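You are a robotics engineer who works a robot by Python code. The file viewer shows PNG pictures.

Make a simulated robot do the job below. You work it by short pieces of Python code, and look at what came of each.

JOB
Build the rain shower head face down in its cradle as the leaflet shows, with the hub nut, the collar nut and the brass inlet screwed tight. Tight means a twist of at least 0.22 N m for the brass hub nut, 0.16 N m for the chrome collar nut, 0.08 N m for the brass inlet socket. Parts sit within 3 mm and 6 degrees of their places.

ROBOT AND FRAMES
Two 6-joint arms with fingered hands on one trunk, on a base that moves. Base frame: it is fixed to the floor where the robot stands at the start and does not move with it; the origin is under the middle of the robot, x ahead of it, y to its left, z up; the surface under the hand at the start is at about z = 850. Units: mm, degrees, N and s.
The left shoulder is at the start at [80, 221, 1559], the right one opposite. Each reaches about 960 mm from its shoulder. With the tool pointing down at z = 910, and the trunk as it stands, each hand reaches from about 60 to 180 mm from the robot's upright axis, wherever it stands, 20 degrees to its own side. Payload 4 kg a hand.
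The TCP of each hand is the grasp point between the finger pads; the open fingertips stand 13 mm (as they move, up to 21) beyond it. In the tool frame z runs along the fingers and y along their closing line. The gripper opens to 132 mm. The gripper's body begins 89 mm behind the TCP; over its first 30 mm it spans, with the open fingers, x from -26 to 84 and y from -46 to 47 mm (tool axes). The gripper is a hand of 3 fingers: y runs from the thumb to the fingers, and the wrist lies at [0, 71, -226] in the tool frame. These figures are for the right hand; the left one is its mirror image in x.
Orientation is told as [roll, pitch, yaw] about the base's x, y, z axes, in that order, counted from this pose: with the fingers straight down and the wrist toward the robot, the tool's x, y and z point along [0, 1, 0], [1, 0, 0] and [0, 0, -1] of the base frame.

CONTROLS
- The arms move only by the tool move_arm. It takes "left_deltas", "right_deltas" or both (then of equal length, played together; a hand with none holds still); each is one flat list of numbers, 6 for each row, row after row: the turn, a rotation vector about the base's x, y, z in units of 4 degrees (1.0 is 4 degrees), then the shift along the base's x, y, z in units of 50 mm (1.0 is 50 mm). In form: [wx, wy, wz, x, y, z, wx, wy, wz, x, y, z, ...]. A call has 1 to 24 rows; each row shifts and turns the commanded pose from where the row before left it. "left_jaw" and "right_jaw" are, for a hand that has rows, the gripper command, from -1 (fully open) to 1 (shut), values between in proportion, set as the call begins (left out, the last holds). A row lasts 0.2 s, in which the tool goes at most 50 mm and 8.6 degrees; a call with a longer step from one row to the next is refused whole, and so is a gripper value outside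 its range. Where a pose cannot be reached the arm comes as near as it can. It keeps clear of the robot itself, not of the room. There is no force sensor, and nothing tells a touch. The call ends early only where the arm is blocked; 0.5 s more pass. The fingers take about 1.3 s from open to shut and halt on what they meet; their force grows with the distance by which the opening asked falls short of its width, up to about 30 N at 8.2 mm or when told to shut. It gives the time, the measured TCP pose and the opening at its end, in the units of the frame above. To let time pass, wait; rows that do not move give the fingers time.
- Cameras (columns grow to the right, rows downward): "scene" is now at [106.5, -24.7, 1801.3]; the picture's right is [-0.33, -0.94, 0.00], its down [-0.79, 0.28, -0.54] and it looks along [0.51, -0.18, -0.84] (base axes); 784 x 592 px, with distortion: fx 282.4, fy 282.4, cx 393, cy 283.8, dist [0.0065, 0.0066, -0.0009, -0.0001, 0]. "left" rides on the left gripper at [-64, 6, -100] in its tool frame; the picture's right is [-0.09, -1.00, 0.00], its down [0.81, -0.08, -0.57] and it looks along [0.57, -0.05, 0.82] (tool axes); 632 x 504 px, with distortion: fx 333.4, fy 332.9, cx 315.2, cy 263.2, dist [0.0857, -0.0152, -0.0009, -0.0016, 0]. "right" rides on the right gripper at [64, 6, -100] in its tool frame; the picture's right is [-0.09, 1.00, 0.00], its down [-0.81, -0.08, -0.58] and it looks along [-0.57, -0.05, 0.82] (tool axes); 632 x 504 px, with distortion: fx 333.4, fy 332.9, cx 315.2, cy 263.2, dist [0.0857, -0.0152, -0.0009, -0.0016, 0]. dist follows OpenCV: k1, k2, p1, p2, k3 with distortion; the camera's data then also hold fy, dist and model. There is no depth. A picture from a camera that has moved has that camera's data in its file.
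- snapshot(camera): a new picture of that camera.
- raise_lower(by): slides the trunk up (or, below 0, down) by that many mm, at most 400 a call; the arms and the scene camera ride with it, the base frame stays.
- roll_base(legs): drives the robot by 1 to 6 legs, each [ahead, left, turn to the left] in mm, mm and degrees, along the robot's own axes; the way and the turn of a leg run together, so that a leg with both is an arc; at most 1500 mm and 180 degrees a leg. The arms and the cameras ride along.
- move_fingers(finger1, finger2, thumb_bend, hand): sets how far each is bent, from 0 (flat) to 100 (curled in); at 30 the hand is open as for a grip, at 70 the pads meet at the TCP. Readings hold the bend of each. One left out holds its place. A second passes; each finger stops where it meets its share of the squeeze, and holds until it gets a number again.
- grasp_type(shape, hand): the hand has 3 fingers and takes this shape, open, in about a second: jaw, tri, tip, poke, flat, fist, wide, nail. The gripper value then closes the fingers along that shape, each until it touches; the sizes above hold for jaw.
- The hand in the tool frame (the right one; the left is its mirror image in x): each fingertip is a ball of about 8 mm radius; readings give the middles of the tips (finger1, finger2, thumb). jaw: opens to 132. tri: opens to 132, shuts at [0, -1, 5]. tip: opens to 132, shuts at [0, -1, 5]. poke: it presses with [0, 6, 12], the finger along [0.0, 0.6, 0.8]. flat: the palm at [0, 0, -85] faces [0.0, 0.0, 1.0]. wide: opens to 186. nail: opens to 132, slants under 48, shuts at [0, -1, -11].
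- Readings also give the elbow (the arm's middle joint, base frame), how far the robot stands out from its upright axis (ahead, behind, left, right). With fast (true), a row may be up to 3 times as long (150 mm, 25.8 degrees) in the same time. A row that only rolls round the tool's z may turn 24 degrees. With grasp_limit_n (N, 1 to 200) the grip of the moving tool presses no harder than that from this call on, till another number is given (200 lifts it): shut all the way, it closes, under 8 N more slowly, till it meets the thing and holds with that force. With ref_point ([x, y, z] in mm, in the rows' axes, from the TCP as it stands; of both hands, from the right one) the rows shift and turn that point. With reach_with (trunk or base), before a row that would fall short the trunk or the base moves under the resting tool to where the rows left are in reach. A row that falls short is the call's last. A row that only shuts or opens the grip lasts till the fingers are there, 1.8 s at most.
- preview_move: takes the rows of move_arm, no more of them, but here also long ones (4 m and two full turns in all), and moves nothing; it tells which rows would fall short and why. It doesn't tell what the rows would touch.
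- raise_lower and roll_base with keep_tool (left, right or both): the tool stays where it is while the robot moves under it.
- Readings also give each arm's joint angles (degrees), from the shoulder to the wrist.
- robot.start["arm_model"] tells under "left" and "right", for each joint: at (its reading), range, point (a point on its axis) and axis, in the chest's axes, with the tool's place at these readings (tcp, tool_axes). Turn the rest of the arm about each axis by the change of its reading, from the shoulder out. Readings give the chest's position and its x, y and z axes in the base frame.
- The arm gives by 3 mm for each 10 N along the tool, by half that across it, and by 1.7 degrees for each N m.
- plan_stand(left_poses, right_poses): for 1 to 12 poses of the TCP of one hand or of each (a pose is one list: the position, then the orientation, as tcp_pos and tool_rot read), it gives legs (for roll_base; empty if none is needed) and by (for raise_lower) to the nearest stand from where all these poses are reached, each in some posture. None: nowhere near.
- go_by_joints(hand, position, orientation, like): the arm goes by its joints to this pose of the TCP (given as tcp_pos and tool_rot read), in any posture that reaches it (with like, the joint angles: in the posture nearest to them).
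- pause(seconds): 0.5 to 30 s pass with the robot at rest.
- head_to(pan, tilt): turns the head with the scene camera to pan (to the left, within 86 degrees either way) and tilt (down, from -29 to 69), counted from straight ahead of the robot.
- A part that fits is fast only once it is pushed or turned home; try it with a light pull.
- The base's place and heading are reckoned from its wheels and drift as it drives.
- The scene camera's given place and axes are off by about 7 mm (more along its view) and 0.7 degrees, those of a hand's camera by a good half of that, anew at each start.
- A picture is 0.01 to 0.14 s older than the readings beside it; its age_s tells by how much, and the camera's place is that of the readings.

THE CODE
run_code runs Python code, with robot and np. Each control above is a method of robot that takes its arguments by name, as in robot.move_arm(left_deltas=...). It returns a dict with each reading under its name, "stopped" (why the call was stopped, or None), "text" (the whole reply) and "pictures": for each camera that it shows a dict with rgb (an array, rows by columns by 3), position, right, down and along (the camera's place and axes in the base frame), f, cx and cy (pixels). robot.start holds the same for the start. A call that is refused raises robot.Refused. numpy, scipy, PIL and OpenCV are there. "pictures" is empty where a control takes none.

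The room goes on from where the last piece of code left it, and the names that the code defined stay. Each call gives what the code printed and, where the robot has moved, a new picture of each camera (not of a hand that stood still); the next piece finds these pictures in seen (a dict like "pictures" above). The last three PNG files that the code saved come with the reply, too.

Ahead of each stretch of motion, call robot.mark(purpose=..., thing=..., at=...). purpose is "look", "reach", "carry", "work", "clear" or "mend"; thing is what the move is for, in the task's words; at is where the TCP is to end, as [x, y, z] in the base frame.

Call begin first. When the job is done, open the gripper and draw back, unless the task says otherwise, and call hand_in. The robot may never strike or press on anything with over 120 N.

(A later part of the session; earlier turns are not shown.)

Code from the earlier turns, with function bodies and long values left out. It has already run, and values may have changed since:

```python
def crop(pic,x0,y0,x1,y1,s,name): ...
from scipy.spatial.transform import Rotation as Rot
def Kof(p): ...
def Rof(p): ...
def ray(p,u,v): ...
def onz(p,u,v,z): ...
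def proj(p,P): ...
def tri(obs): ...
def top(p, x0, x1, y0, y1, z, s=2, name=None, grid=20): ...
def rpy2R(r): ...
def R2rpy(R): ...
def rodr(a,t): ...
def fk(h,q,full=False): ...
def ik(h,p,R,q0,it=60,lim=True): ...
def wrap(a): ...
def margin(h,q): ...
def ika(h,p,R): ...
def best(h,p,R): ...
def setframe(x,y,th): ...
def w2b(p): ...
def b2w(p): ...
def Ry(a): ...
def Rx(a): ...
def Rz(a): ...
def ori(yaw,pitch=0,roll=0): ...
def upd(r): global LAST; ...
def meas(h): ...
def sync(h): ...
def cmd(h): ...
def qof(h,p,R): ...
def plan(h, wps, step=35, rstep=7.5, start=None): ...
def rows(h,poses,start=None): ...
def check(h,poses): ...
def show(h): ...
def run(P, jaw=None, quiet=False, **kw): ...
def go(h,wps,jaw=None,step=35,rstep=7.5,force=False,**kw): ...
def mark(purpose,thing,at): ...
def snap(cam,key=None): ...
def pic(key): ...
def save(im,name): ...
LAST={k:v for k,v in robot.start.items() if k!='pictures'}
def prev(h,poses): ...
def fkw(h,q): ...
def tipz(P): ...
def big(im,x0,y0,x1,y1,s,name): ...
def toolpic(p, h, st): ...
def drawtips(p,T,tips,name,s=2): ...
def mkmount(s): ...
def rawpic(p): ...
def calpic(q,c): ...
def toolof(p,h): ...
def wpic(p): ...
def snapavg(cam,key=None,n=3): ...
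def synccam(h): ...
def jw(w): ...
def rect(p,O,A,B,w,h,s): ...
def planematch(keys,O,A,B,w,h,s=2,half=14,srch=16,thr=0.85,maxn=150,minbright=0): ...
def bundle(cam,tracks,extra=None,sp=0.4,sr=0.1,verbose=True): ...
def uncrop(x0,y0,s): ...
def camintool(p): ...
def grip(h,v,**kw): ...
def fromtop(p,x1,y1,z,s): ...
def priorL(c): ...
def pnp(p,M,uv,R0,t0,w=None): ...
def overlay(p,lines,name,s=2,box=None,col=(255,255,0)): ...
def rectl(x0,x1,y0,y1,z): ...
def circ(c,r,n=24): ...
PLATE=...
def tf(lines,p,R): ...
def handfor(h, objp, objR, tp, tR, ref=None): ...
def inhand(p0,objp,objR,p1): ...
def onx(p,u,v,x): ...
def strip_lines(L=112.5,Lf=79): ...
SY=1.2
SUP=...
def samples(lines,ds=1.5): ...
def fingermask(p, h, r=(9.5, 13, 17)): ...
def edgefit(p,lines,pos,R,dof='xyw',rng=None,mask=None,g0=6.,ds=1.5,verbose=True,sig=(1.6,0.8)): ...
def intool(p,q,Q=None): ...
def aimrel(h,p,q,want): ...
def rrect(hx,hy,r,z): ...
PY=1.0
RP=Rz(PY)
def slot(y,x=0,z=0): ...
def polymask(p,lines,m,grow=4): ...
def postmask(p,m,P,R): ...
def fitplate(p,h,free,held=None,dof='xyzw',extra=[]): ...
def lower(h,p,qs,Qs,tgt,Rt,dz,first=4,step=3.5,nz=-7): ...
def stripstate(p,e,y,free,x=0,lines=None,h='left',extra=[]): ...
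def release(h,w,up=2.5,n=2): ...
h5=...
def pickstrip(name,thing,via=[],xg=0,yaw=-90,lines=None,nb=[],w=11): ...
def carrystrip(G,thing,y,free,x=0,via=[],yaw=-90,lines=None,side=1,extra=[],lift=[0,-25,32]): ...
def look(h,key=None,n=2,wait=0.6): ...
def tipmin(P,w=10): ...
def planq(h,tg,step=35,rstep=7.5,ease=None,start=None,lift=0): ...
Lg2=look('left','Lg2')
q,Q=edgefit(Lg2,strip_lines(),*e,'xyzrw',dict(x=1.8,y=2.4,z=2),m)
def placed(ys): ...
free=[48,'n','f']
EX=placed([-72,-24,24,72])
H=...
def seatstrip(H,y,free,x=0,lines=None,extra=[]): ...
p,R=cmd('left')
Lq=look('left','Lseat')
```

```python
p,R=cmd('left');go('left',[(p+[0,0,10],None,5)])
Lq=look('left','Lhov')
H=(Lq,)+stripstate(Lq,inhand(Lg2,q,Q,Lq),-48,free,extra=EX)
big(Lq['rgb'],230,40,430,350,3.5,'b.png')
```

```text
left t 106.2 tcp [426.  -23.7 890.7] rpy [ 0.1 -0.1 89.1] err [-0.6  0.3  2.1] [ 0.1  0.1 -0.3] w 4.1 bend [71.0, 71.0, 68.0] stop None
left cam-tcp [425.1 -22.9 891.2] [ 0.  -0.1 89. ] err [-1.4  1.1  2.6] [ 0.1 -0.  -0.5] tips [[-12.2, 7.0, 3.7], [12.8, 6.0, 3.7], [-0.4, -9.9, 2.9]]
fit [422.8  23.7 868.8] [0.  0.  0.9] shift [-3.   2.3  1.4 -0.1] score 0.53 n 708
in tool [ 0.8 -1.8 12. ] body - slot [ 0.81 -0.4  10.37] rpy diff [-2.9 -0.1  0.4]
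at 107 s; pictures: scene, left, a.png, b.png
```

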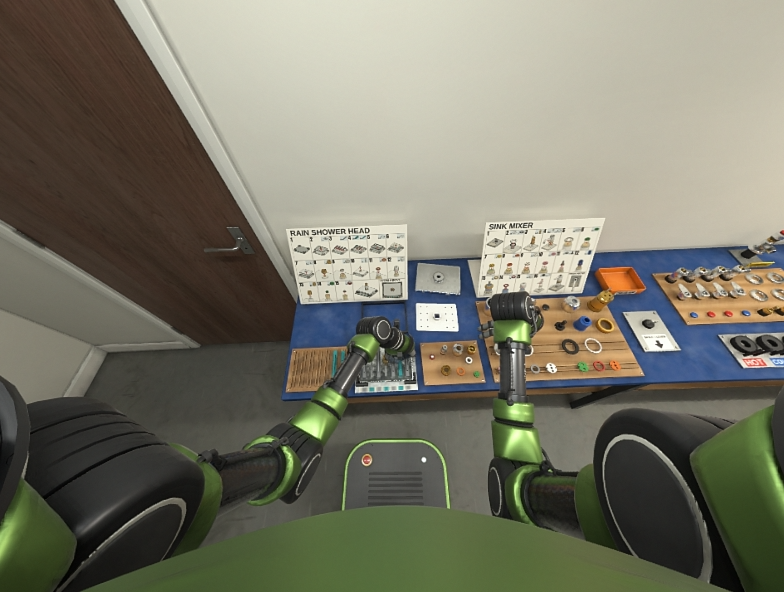

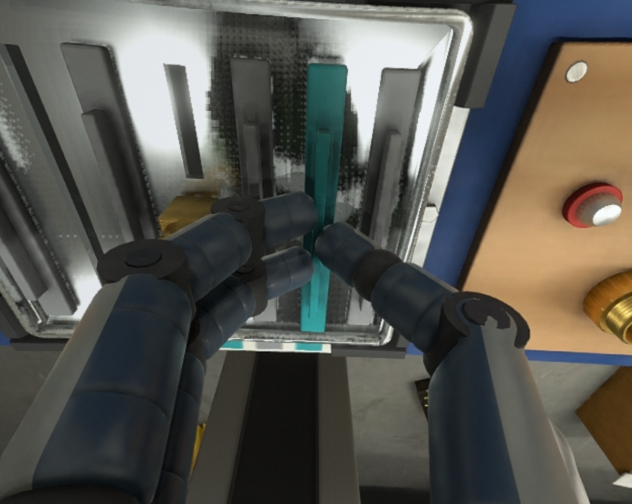

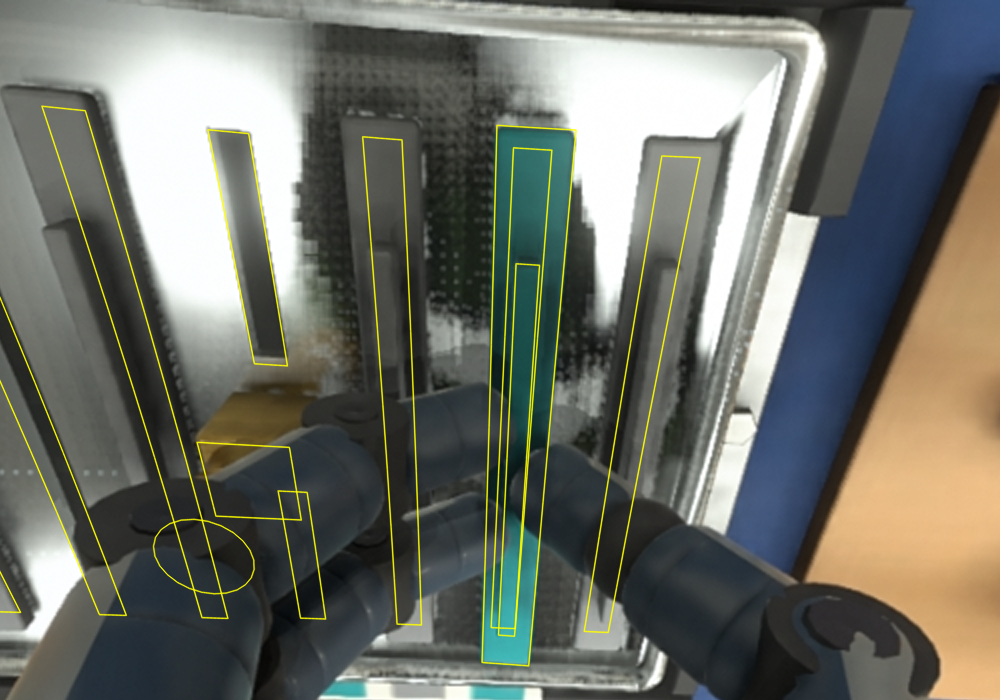

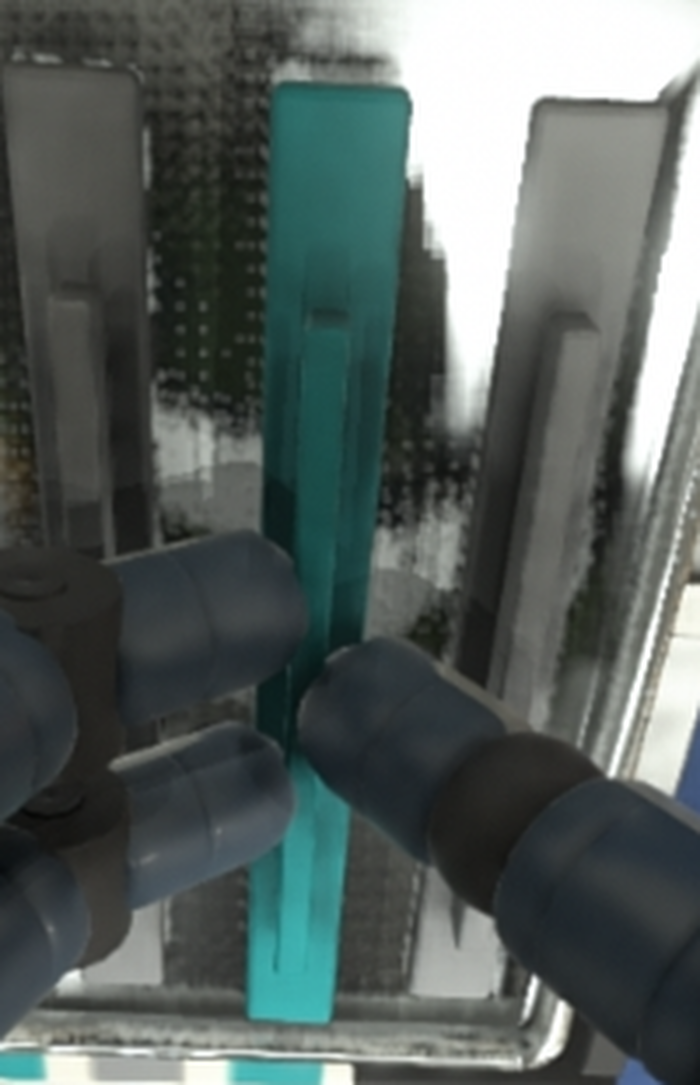

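```python
Z=seatstrip(H,-48,free,extra=EX)
```

```text
left t 107.8 tcp [425.3 -23.7 883.3] rpy [-0.  -0.1 89.1] err [-0.5 -0.4  4.1] [ 0.1 -0.   0. ] w 3.6 bend [71.0, 71.0, 68.0] stop None
left cam-tcp [425.2 -25.5 883. ] [-0.2 -0.2 89. ] err [-0.5 -2.2  3.8] [ 0.2 -0.2 -0. ] tips [[-12.2, 6.6, 4.1], [12.8, 6.0, 3.7], [-0.4, -9.9, 2.9]]
fit [423.4  21.4 867.3] [0.  0.  1.1] shift [-2.4 -0.  -0.1  0.1] score 0.52 n 635
in tool [ 0.7 -1.6 11.3] body - slot [ 0.19 -0.41  4.39] rpy diff [ 0.2 -0.3  0.2]
at 108 s; pictures: scene, left, a.png
```

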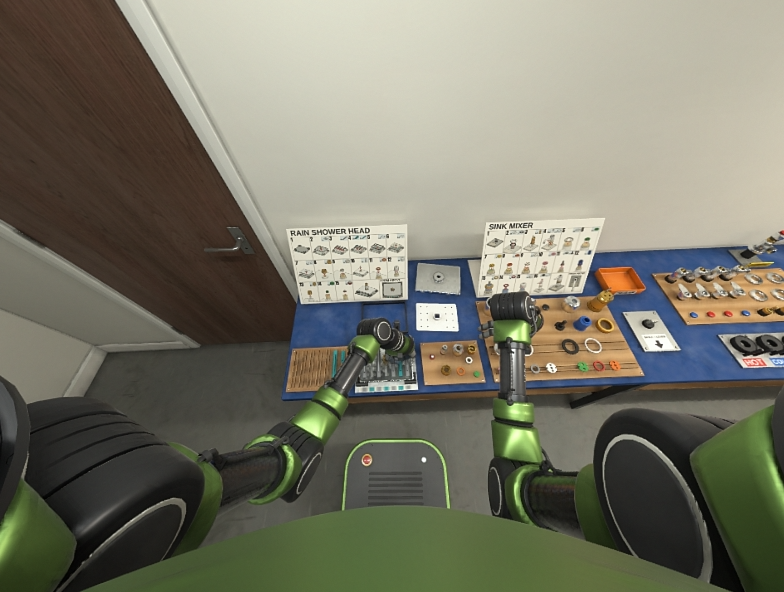

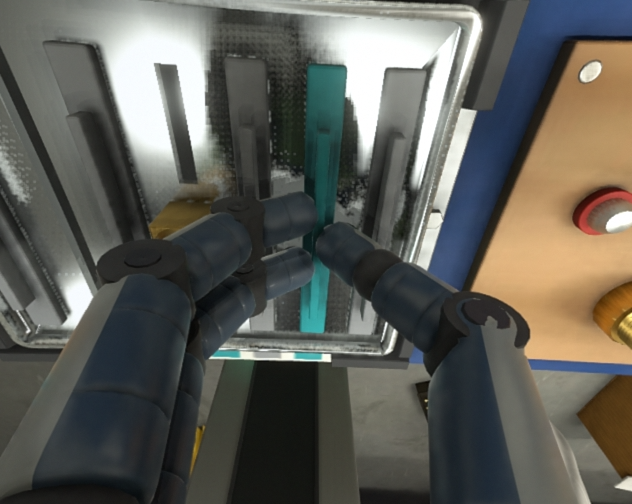

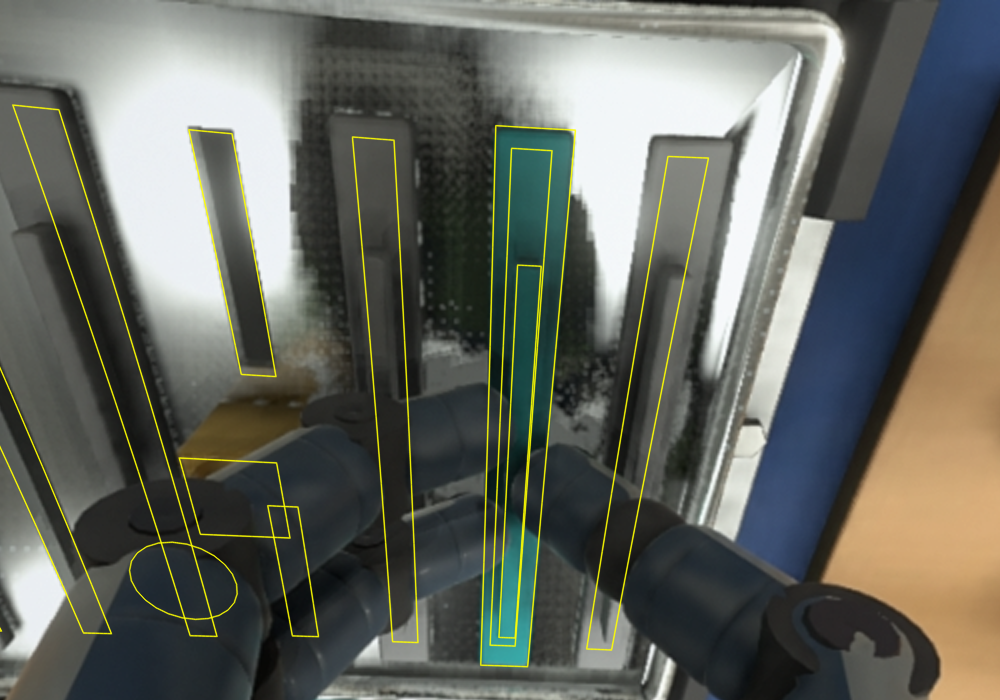

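```python
def nearstrip(H,y,free,x=0,lines=None,extra=[]):
    p0,qs,Qs,tgt,Rl=H
    dz=0.5*((qs-tgt)[2]-10.5)+0.5*(p0['tool'][0][2]-890.5)
    lower('left',p0,qs,Qs,tgt,Rl,dz,first=dz*.6,step=5,nz=-6)
    p=look('left','Lnear')
    return (p,)+stripstate(p,inhand(p0,qs,Qs,p),y,free,x,lines,extra=extra)
PP=np.array([424.2,21.8,867.4])
mark('clear','long teal nozzle strip',slot(-48,0,65))
release('left',9,5)
p,R=cmd('left')
SUP['SN']=np.array([379.3,167.6,866]);SUP['SF']=np.array([443.5,168.8,866])
G=pickstrip('T1','long teal nozzle strip',via=[(p+[0,0,14],None,14),([426,-15,930],ori(90),25),([424,50,932],ori(91),42)],yaw=90,nb=['SN','SF'])
free=['n','f'];EX=placed([-72,-48,-24,24,72])
H=carrystrip(G,'long teal nozzle strip',48,free,yaw=90,via=[([422,100,912],ori(91),42)],extra=EX)
```

```text
left cam-tcp [409.  193.2 892.6] [-0.  -0.2 91.1] err [-2.5 -2.1  0.6] [ 0.2  0.  -0.1] tips [[-11.5, 13.2, 5.5], [12.2, 13.9, 4.5], [0.8, -14.5, 3.9]]
fit [409.3 196.2 867.5] [0.  0.  1.5] shift [-2.3  0.9  1.5  0.3] score 0.67 n 400
fit [409.1 196.2 867.5] [0.  0.  1.4] shift [-0.2 -0.  -0.1] score 0.66 n 243
left cam-tcp [410.1 195.7 881.1] [-0.  -0.2 91.1] err [-1.5 -2.2  2.7] [ 0.2 -0.  -0.1] tips [[-12.6, 8.4, 5.2], [11.9, 7.6, 4.5], [-0.1, -9.0, 2.3]]
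fit [409.4 196.1 869.1] [0.  0.  1.4] shift [ 0.3 -0.1  1.6 -0.1] score 0.66 n 188
in tool [ 0.7  0.3 12. ] opening 2.6
left cam-tcp [423.8  67.5 900.6] [-0.1 -0.3 91.2] err [-0.2 -2.   2.7] [ 0.3 -0.1  0.2] tips [[-11.9, 7.4, 5.0], [11.9, 7.6, 4.5], [0.0, -8.7, 4.1]]
fit [425.4  21.8 868.8] [0.  0.  1.3] shift [ 1.2 -0.   1.4  0.3] score 0.70 n 1044
in tool [ 0.4 -0.  10.6] body - slot [-0.83 -2.3  21.15] rpy diff [-3.1 -0.1  0.2]
at 118 s; pictures: scene, left, pre.png, a.png
```

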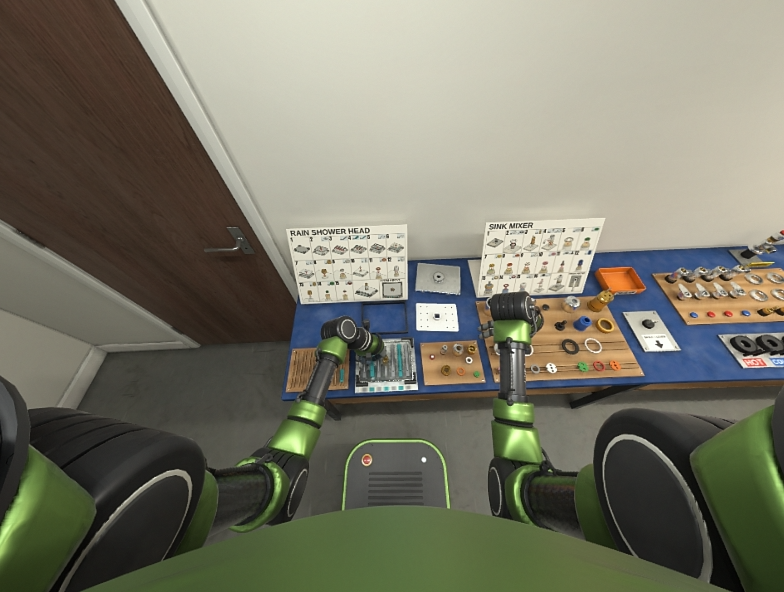

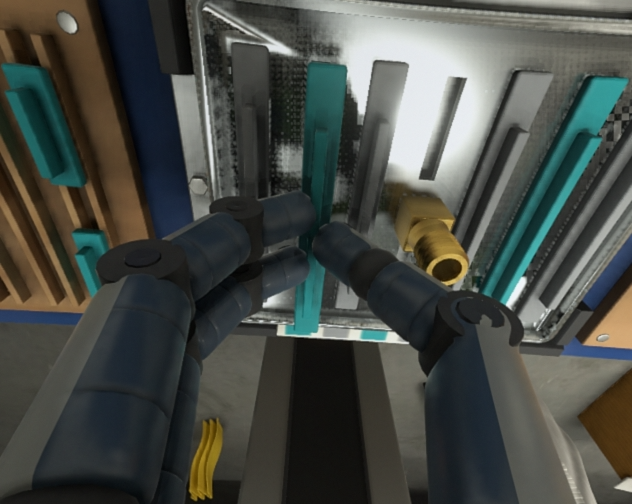

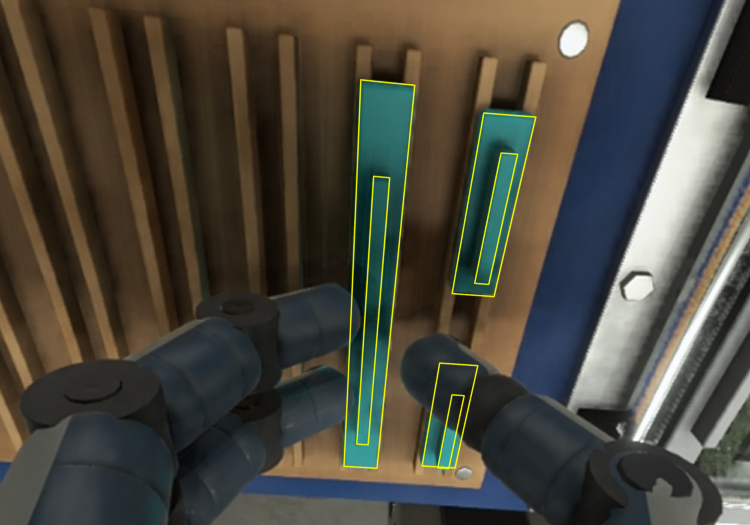

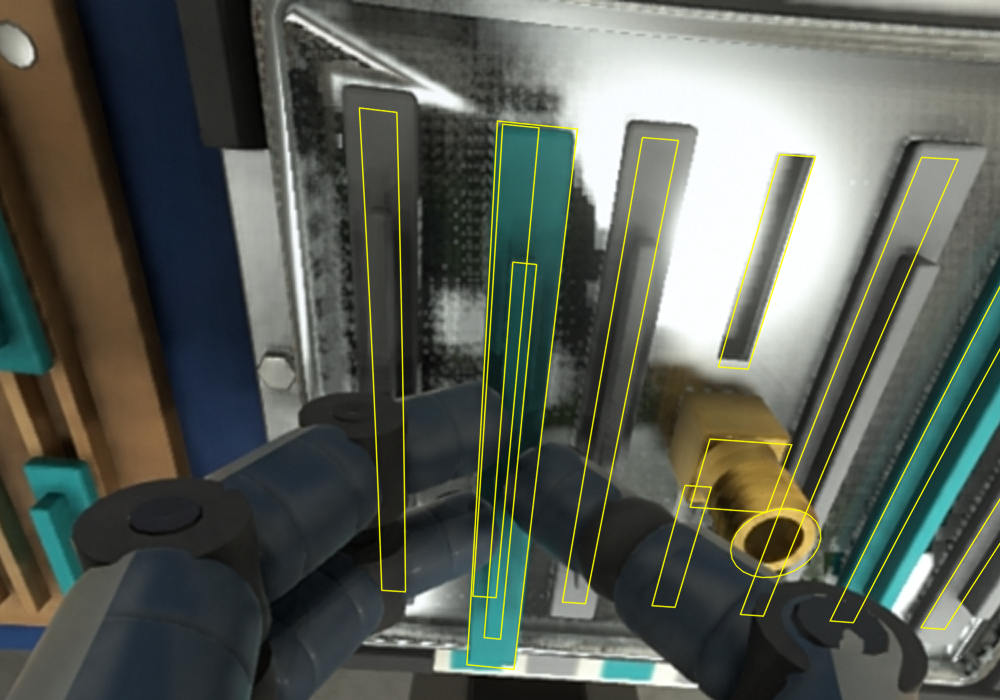

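```python
H=nearstrip(H,48,free,extra=EX)
d=H[1]-H[3]
if np.abs(d[:2]).max()<2.5: Z=seatstrip(H,48,free,extra=EX)
```

```text
left t 119.7 tcp [424.1  71.6 890.7] rpy [-0.1 -0.3 90.7] err [-0.8 -0.5  3.2] [ 0.3 -0.1 -0.1] w 2.0 bend [70.0, 70.0, 69.0] stop None
left cam-tcp [423.6  71.9 889. ] [-0.  -0.3 90.6] err [-1.3 -0.2  1.5] [ 0.3 -0.  -0.1] tips [[-11.9, 7.4, 5.0], [11.9, 7.6, 4.5], [0.0, -8.7, 4.1]]
fit [423.6  22.4 868.6] [0.  0.  1.5] shift [-0.6  0.6  1.2  0.5] score 0.67 n 931
in tool [ 0.6 -0.2 11.4] body - slot [0.67 1.31 9.  ] rpy diff [-2.9 -0.  -0.2]
left t 121.2 tcp [423.7  70.8 885.5] rpy [ 0.   0.2 90.6] err [-0.5 -0.3  5.7] [-0.2 -0.  -0.4] w 1.9 bend [70.0, 70.0, 69.0] stop None
left cam-tcp [423.8  70.1 884.5] [-0.1  0.4 90.7] err [-0.4 -1.   4.7] [-0.4 -0.1 -0.3] tips [[-11.9, 7.4, 5.0], [11.9, 7.6, 4.5], [0.2, -8.1, 2.9]]
fit [424.7  21.7 869.2] [0.  0.  1.7] shift [ 0.5 -0.1  1.8  0.7] score 0.67 n 912
in tool [ 0.6  0.  11.4] body - slot [-0.03  0.29  3.95] rpy diff [-4.1 -0.1 -0.4]
at 122 s; pictures: scene, left, a.png
```

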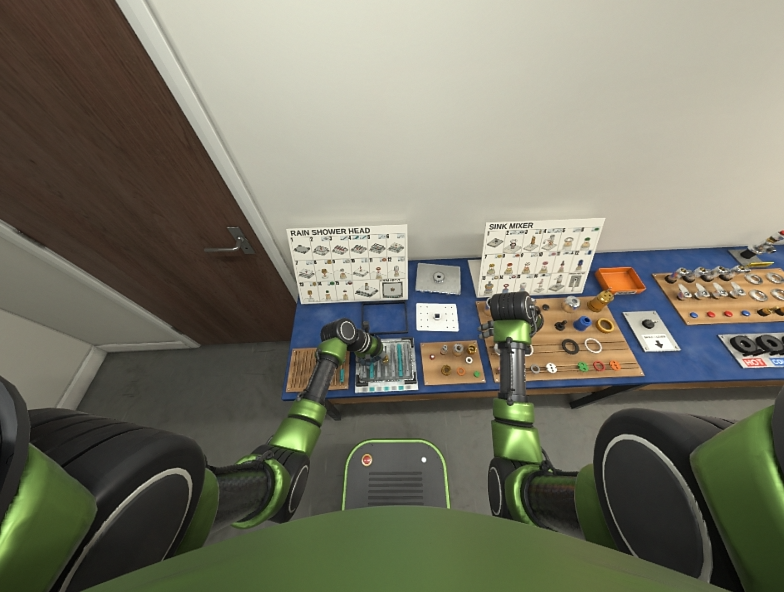

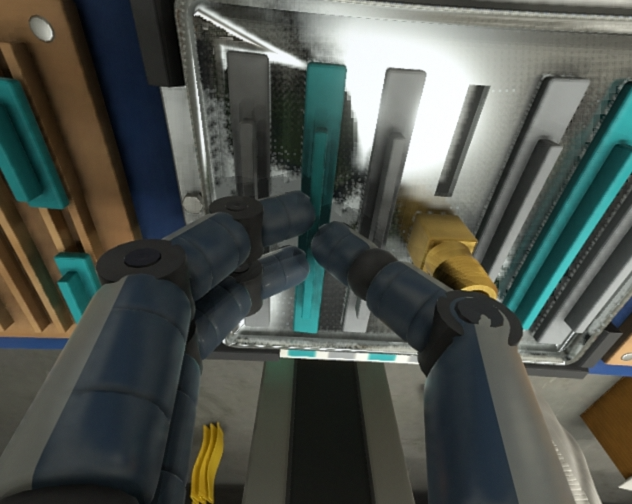

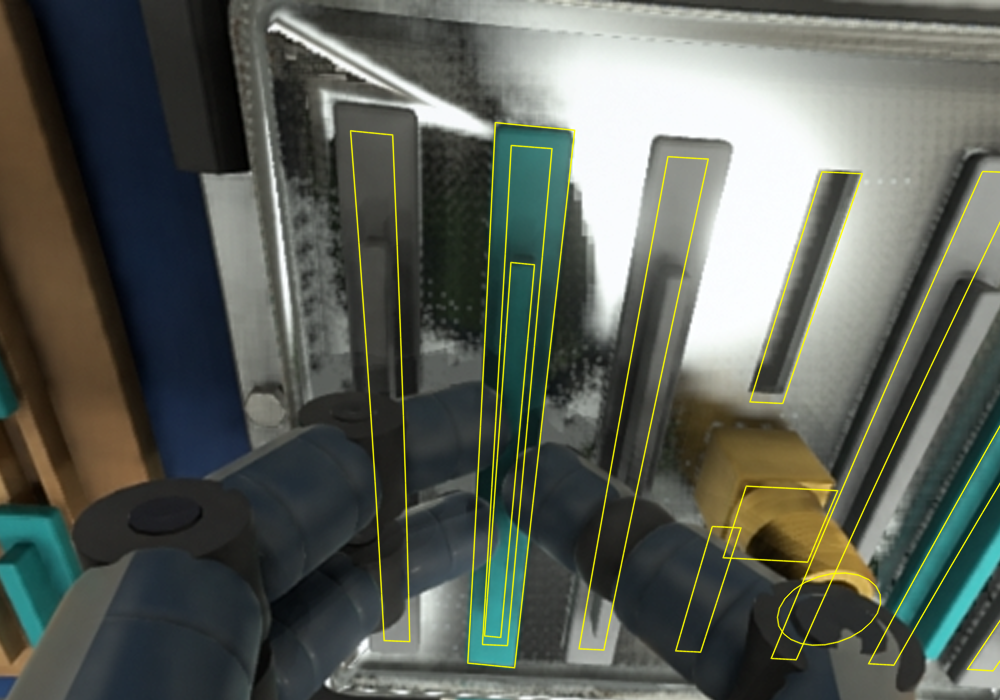

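```python
SH=strip_lines(43.8,30.7)
mark('clear','long teal nozzle strip',slot(48,0,50))
release('left',9,5)
p,R=cmd('left')
SUP['SN']=np.array([378.3,168.2,866]);SUP['SF']=np.array([442.5,169.5,866])
def pickshort(name,via,other=None):
    c0=SUP[name];Rs=Rz(SY);g=c0+[0,0,12];mark('reach','short teal nozzle strip',g)
    go('left',via+[(g+[0,-4,28],ori(90+SY),40),(g+[0,0,14],None,9)],jaw=jw(11),quiet=True)
    p=look('left','Lpre'+name);m=fingermask(p,'left')
    q,Q=edgefit(p,SH,c0+[0,0,p['tool'][0][2]-cmd('left')[0][2]-0.8],Rs,'xyw',dict(x=3.6,y=3.6),m,ds=1)
    overlay(p,tf(SH,q,Q),'pre.png',2,(160,60,480,330))
    assert np.abs(q-c0).max()<5
    go('left',[(aimrel('left',p,q,[0,0.2,11.4]),None,7)],quiet=True)
    run({'left':[cmd('left')]},{'left':1},grasp_limit_n=8,quiet=True)
    p=look('left','Lgrip'+name);m=fingermask(p,'left',(8.5,12,17))
    a,A=p['tool'];q,Q=edgefit(p,SH,a+A@[0,0,11.8],Q,'xyw',dict(x=2.4,y=2.4),m,ds=0.7);print('in tool',intool(p,q).round(1),'opening',LAST['left_gripper_width'])
    overlay(p,tf(SH,q,Q),'a.png',4,(230,110,420,310))
    return p,q,Q
G=pickshort('SF',[(p+[0,0,14],None,14),(p+[4,25,34],None,25)])
```

```text
left cam-tcp [442.4 168.9 894.4] [-0.1 -0.2 91. ] err [-0.1 -0.6  2.4] [ 0.2 -0.1 -0.2] tips [[-12.2, 13.2, 5.3], [11.9, 12.7, 4.7], [-0.3, -14.3, 3.9]]
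fit [440.9 168.7 867.6] [0.  0.  1.8] shift [-1.6 -0.8  0.6] score 0.62 n 161
left cam-tcp [439.4 169.4 877.9] [-0.1 -0.2 91.1] err [-1.6  0.3  1.3] [ 0.2 -0.  -0.1] tips [[-11.5, 8.4, 4.9], [11.7, 11.0, 4.8], [0.2, -10.2, 3.8]]
fit [441.8 169.9 866.1] [0.  0.  0.4] shift [ 2.4  0.5 -1.4] score 0.56 n 167
in tool [-2.4  0.5 11.8] opening 4.2
at 128 s; pictures: scene, left, pre.png, a.png
```

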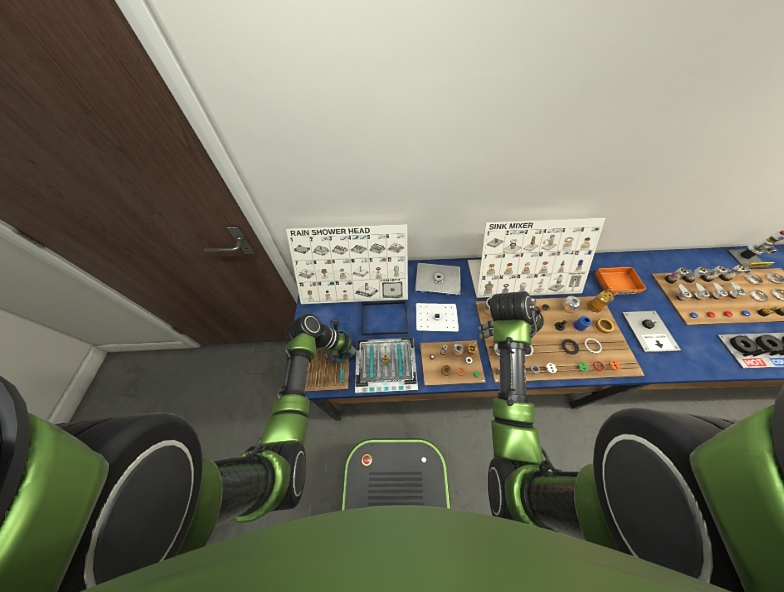

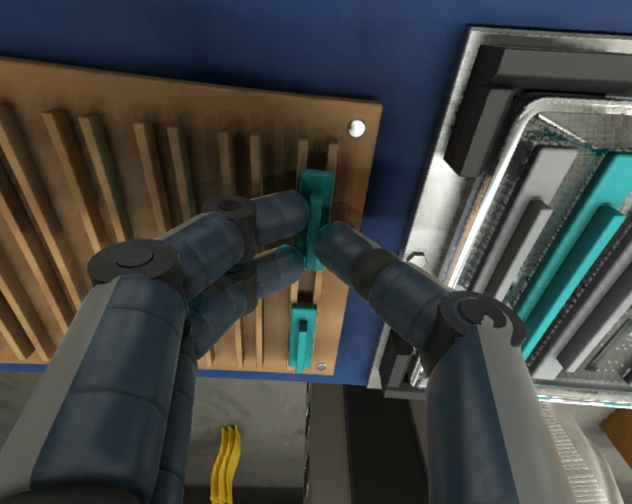

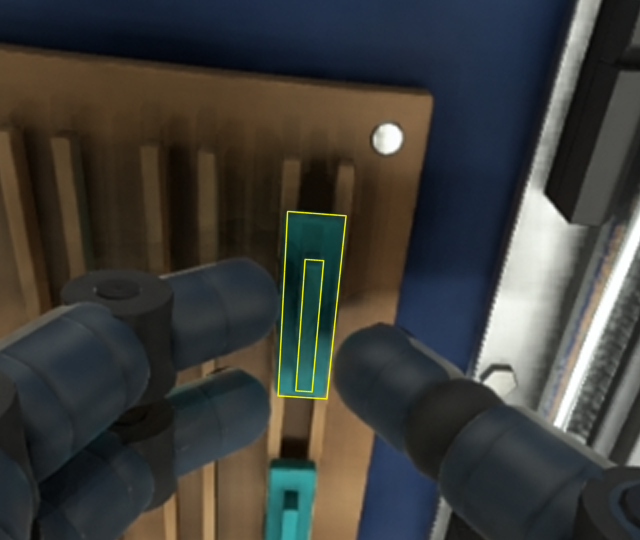

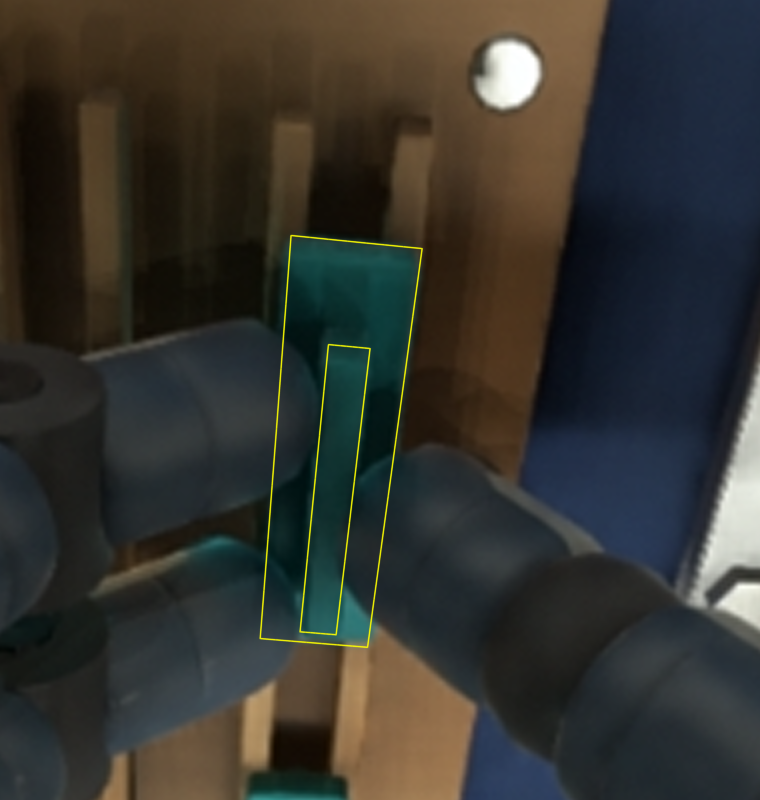

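```python
EX=placed([-72,-48,-24,24,48,72])
SHM=[rectl(-21.5,21.5,-5.75,5.75,0),rectl(-15,15,-1.8,1.8,7.2),np.array([[21.5,-5.75,-3],[21.5,5.75,-3]])]
def shortstate(p,e,x,free,extra):
    m=fingermask(p,'left',(8.5,12,17))
    qs,Qs=edgefit(p,SHM,*e,'xyw',dict(x=1.2,y=1.8,w=2),m,ds=0.7,verbose=False)
    pl,Rl=fitplate(p,'left',free,tf(SHM[:2],qs,Qs),extra=extra)
    tgt=pl+Rl@[x,0,0]
    print('in tool',intool(p,qs).round(1),'body - slot',(qs-tgt).round(2),'rpy diff',Rot.from_matrix(Qs@Rl.T).as_euler('xyz',degrees=True).round(1))
    overlay(p,tf(SHM,qs,Qs)+tf(PLATE,pl,Rl),'a.png',3,(170,60,480,350))
    return p,qs,Qs,tgt,Rl
def carryshort(G,x,side):
    p0,q,Q=G;it=intool(p0,q)+[0.8,0,0];R1=ori(90+PY)
    hov=slot(0,x,18.5)-R1@it
    mark('carry','short teal nozzle strip',hov-[0,0,15]);p,R=cmd('left')
    go('left',[(p+[0,0,4],None,1.4),(p+[0,0,16],None,6),(p+[0,-25,34],None,25),(hov+[side*8,25,14],R1,35),(hov+[side*4,3,8],None,15),(hov+[side*1.5,0,0],None,6)],quiet=True)
    p=look('left','Lhov');a,A=p['tool']
    return shortstate(p,(a+A@it,Rz(PY)@Rx(-3)),x,['n','f'] if side>0 else ['n'],EX)
H=carryshort(G,33.45,1)
```

```text
left cam-tcp [456.1  21.7 899.9] [-0.1 -0.1 91.2] err [-1.4 -0.2  2.2] [ 0.1 -0.1  0.2] tips [[-11.7, 8.1, 5.1], [11.8, 7.9, 4.3], [-0.4, -7.4, 3.4]]
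fit [423.5  22.9 869.2] [0.  0.  1.3] shift [-0.7  1.1  1.8  0.3] score 0.67 n 687
in tool [-3.2 -0.2 11.8] body - slot [ 2.42 -2.04 18.92] rpy diff [-3.  -0.1  0.1]
at 132 s; pictures: scene, left, a.png
```

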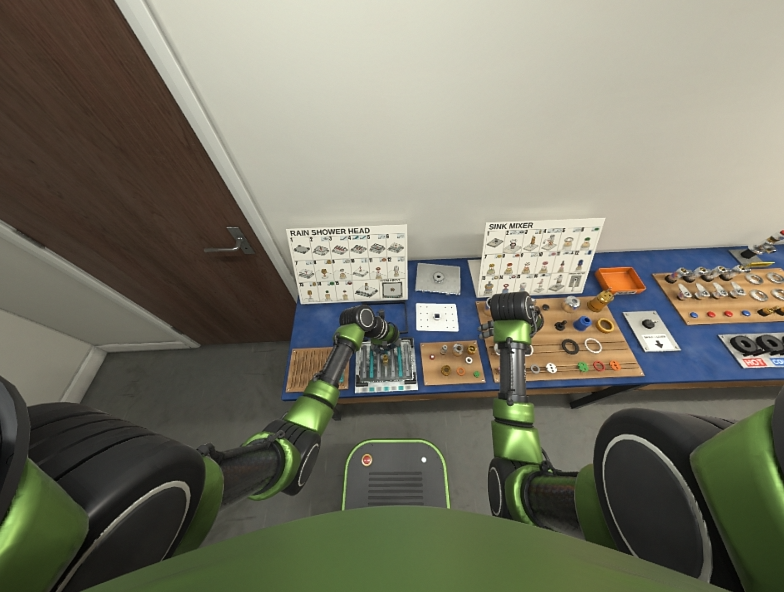

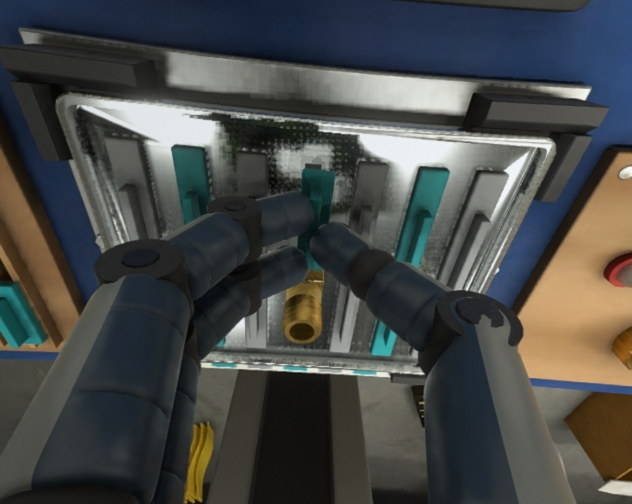

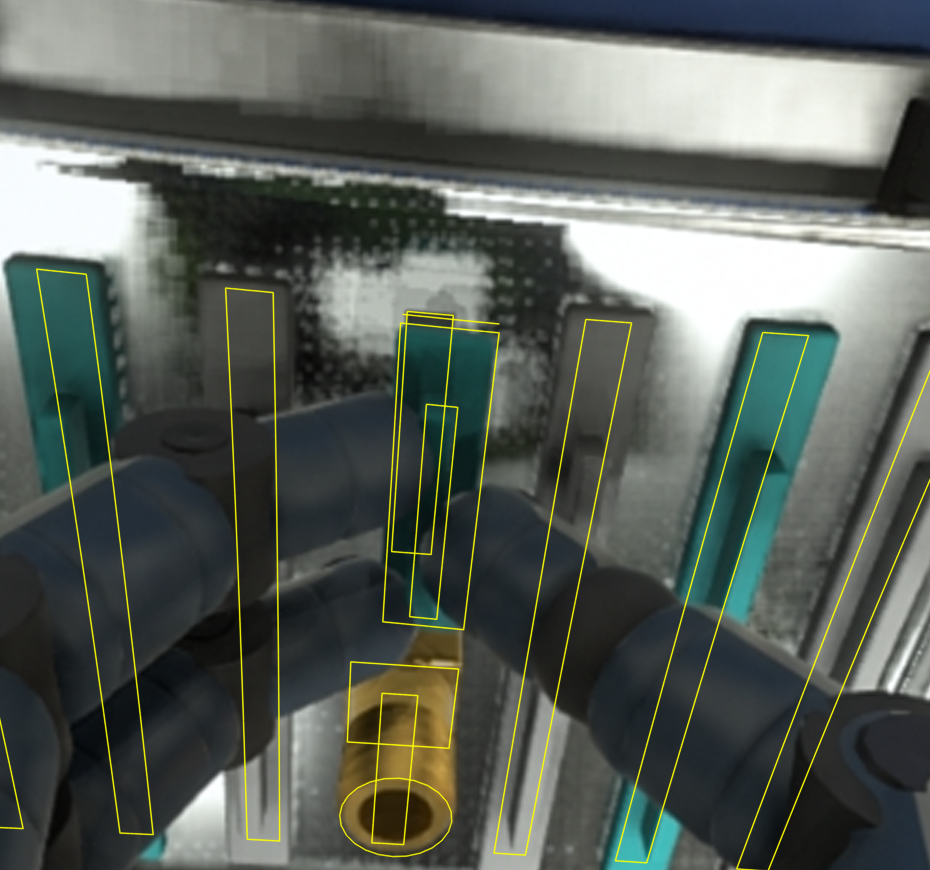

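```python
def stepshort(H,x,free,ztop,dx=0,**kw):
    p0,qs,Qs,tgt,Rl=H
    dz=(qs-tgt)[2]-ztop
    lower('left',p0,qs,Qs,tgt+[dx,0,0],Rl,dz,first=min(4,dz*.6),step=4,nz=-6)
    p=look('left','Lnear')
    return shortstate(p,inhand(p0,qs,Qs,p),x,free,EX)
H=stepshort(H,33.45,['n','f'],10,dx=0.9)
big(H[0]['rgb'],230,130,420,290,6,'b.png')
```

```text
left t 133.0 tcp [454.8  22.4 892.2] rpy [ 0.1 -0.2 90.6] err [-1.3 -1.9  3.4] [ 0.2  0.1 -0.3] w 2.7 bend [70.0, 70.0, 69.0] stop None
left cam-tcp [455.8  23.  891. ] [ 0.  -0.2 90.6] err [-0.2 -1.2  2.2] [ 0.2  0.  -0.2] tips [[-11.7, 7.3, 4.8], [11.8, 7.9, 4.3], [0.1, -9.9, 2.7]]
fit [425.1  22.6 869.3] [0. 0. 1.] shift [0.9 0.8 1.9 0. ] score 0.64 n 674
in tool [-2.6 -0.2 11.8] body - slot [-0.03 -0.23  9.93] rpy diff [-2.9  0.   0.4]
at 134 s; pictures: scene, left, a.png, b.png
```

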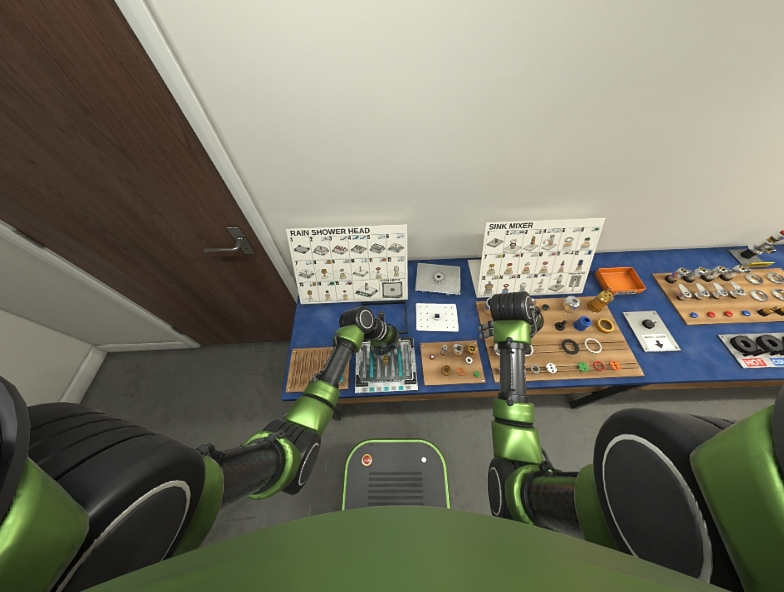

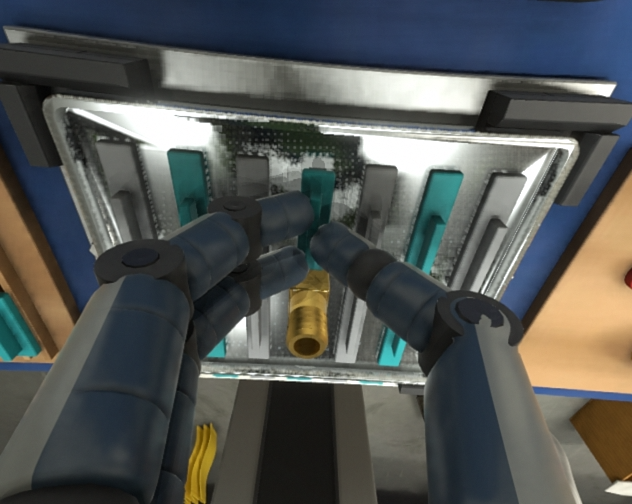

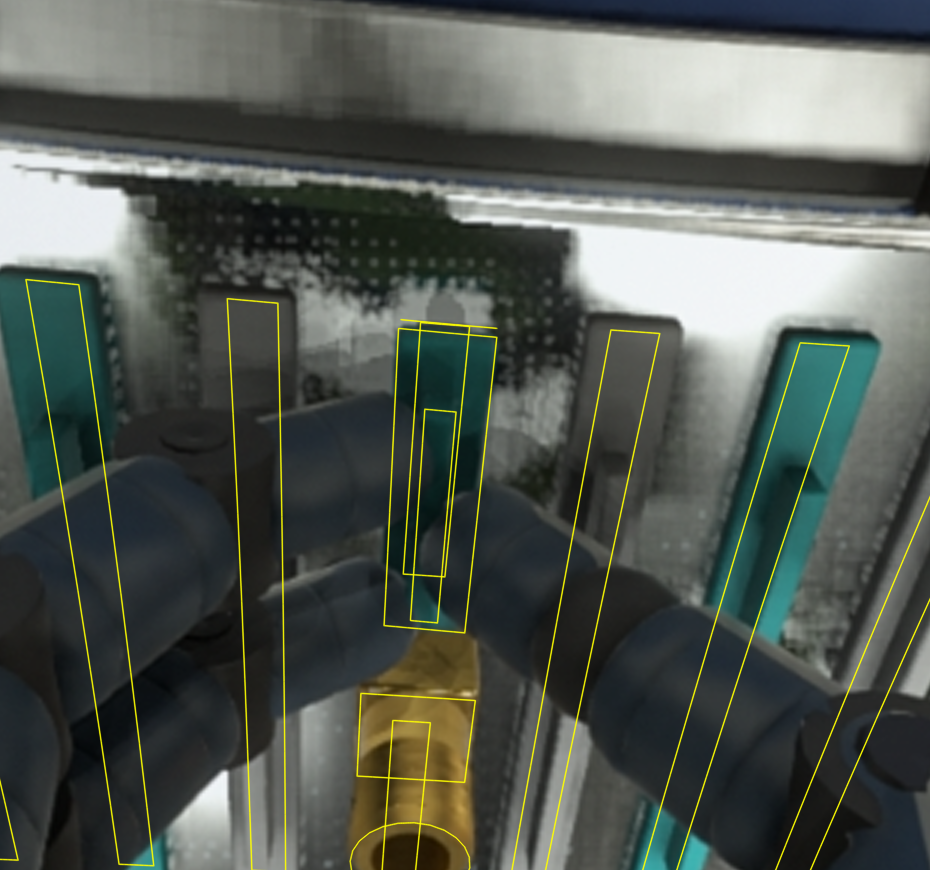

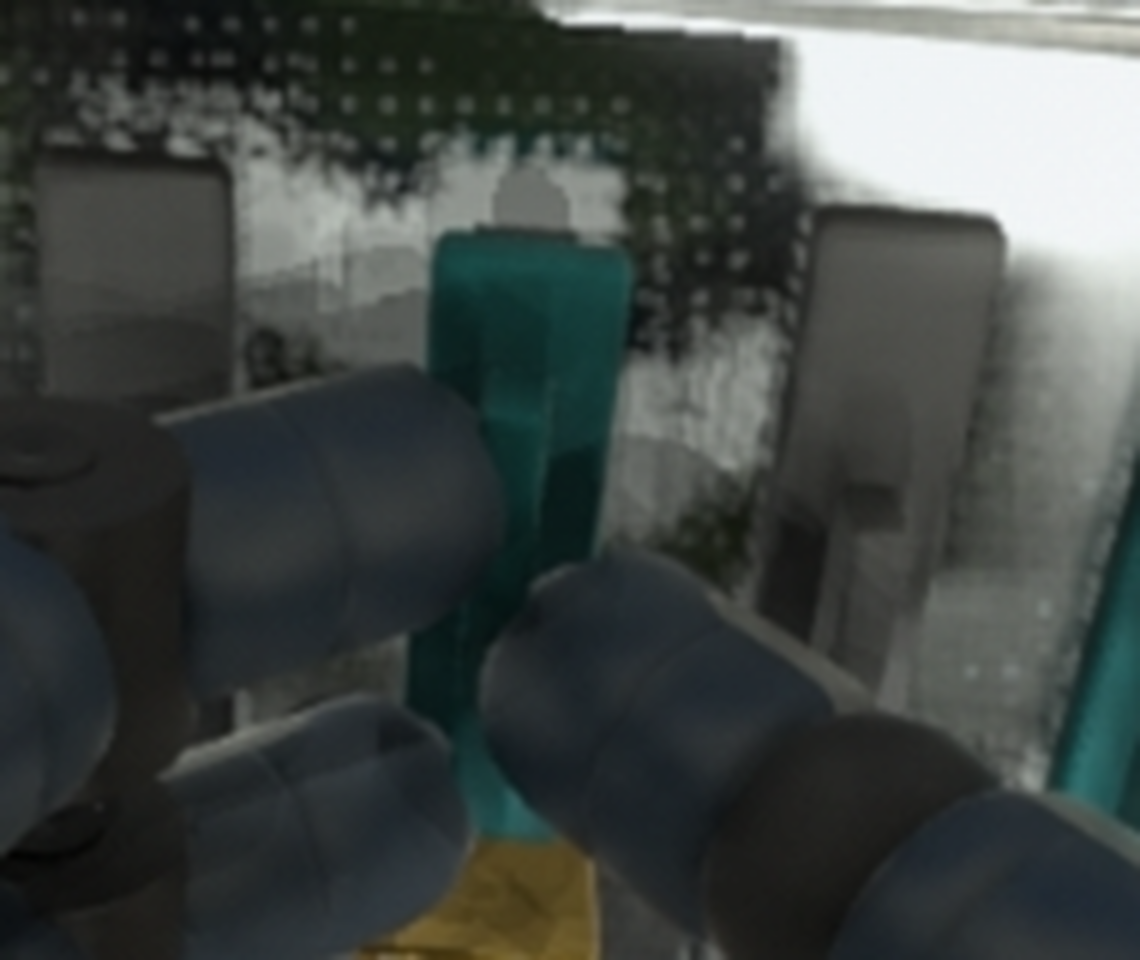

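```python
Z=stepshort(H,33.45,['n','f'],1.8,dx=0.3)
```

```text
left t 134.7 tcp [454.9  23.6 885.1] rpy [ 0.  -0.1 90.2] err [-1.5 -1.1  4.4] [ 0.1  0.  -0.2] w 2.9 bend [71.0, 71.0, 69.0] stop None
left cam-tcp [455.2  24.4 883.1] [-0.1  0.  90.2] err [-1.1 -0.3  2.4] [-0.  -0.1 -0.2] tips [[-12.2, 6.5, 3.8], [12.5, 6.9, 4.0], [0.1, -9.9, 2.7]]
fit [424.8  23.  868.6] [0.  0.  1.1] shift [0.6 1.2 1.2 0.1] score 0.62 n 649
in tool [-2.9  0.  11.8] body - slot [-0.02  0.86  2.72] rpy diff [-3.1 -0.1 -1. ]
at 135 s; pictures: scene, left, a.png
```

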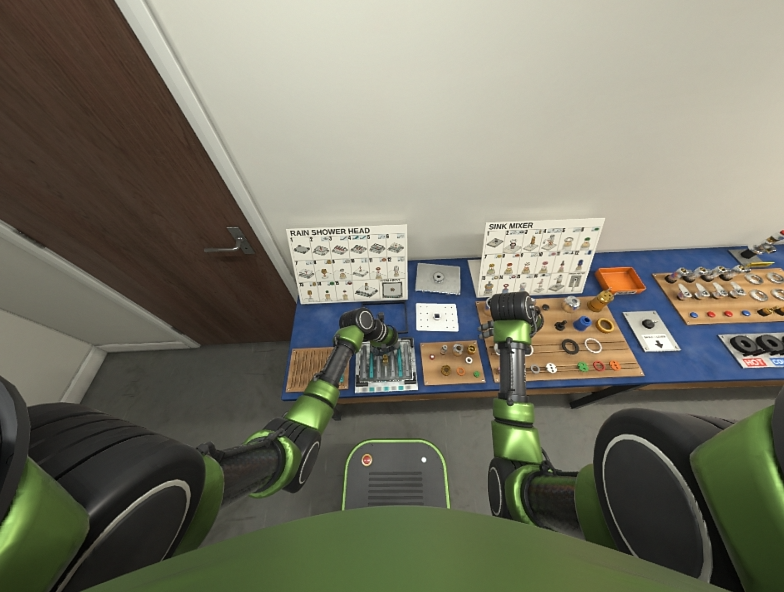

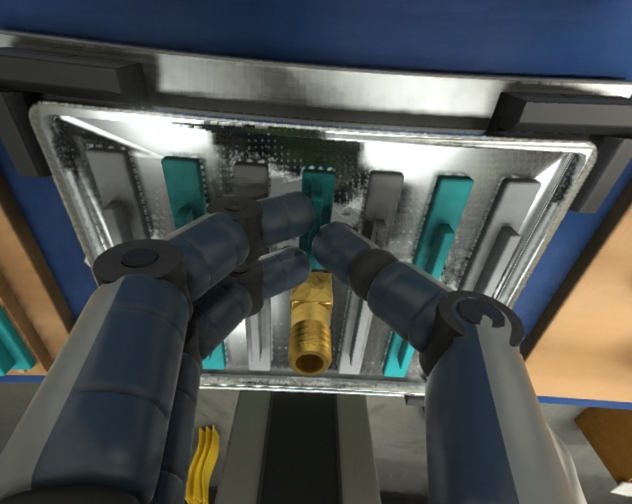

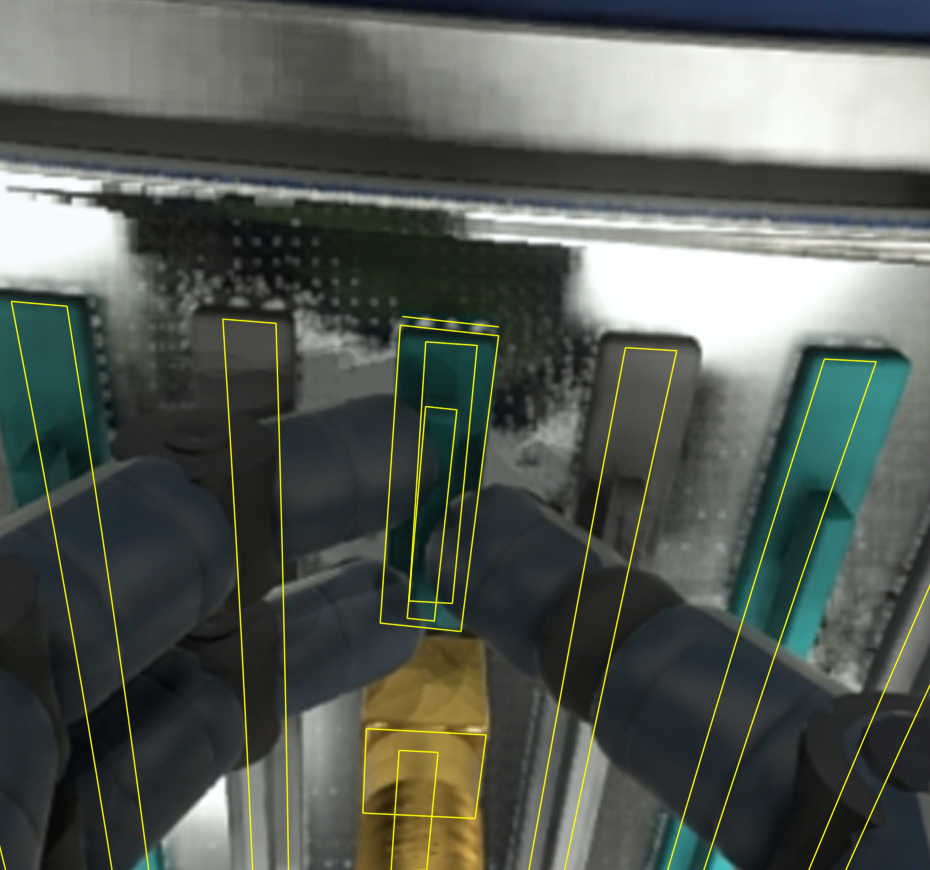

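```python
mark('clear','short teal nozzle strip',slot(20,38,50))
release('left',9,5)
p,R=cmd('left')
G=pickshort('SN',[(p+[2,0,14],None,14),(p+[5,30,34],None,25),([440,90,918],None,42)])
```

```text
left cam-tcp [375.7 168.5 892.3] [-0.2 -0.2 90.8] err [-2.6  0.3  0.3] [ 0.2 -0.2 -0.4] tips [[-11.8, 13.1, 5.7], [12.1, 13.4, 4.9], [0.0, -13.7, 4.0]]
fit [377.  168.8 865.5] [0.  0.  0.9] shift [-1.3  0.6 -0.3] score 0.60 n 165
left cam-tcp [378.4 168.7 878.6] [-0.1 -0.3 90.8] err [-1.2  0.4  2. ] [ 0.3 -0.1 -0.4] tips [[-12.3, 9.5, 5.5], [11.3, 9.2, 4.3], [-0.4, -9.9, 4.0]]
fit [378.5 168.8 866.8] [0. 0. 0.] shift [ 0.1  0.  -0.8] score 0.56 n 158
in tool [-0.1  0.  11.8] opening 4.1
at 142 s; pictures: scene, left, pre.png, a.png
```

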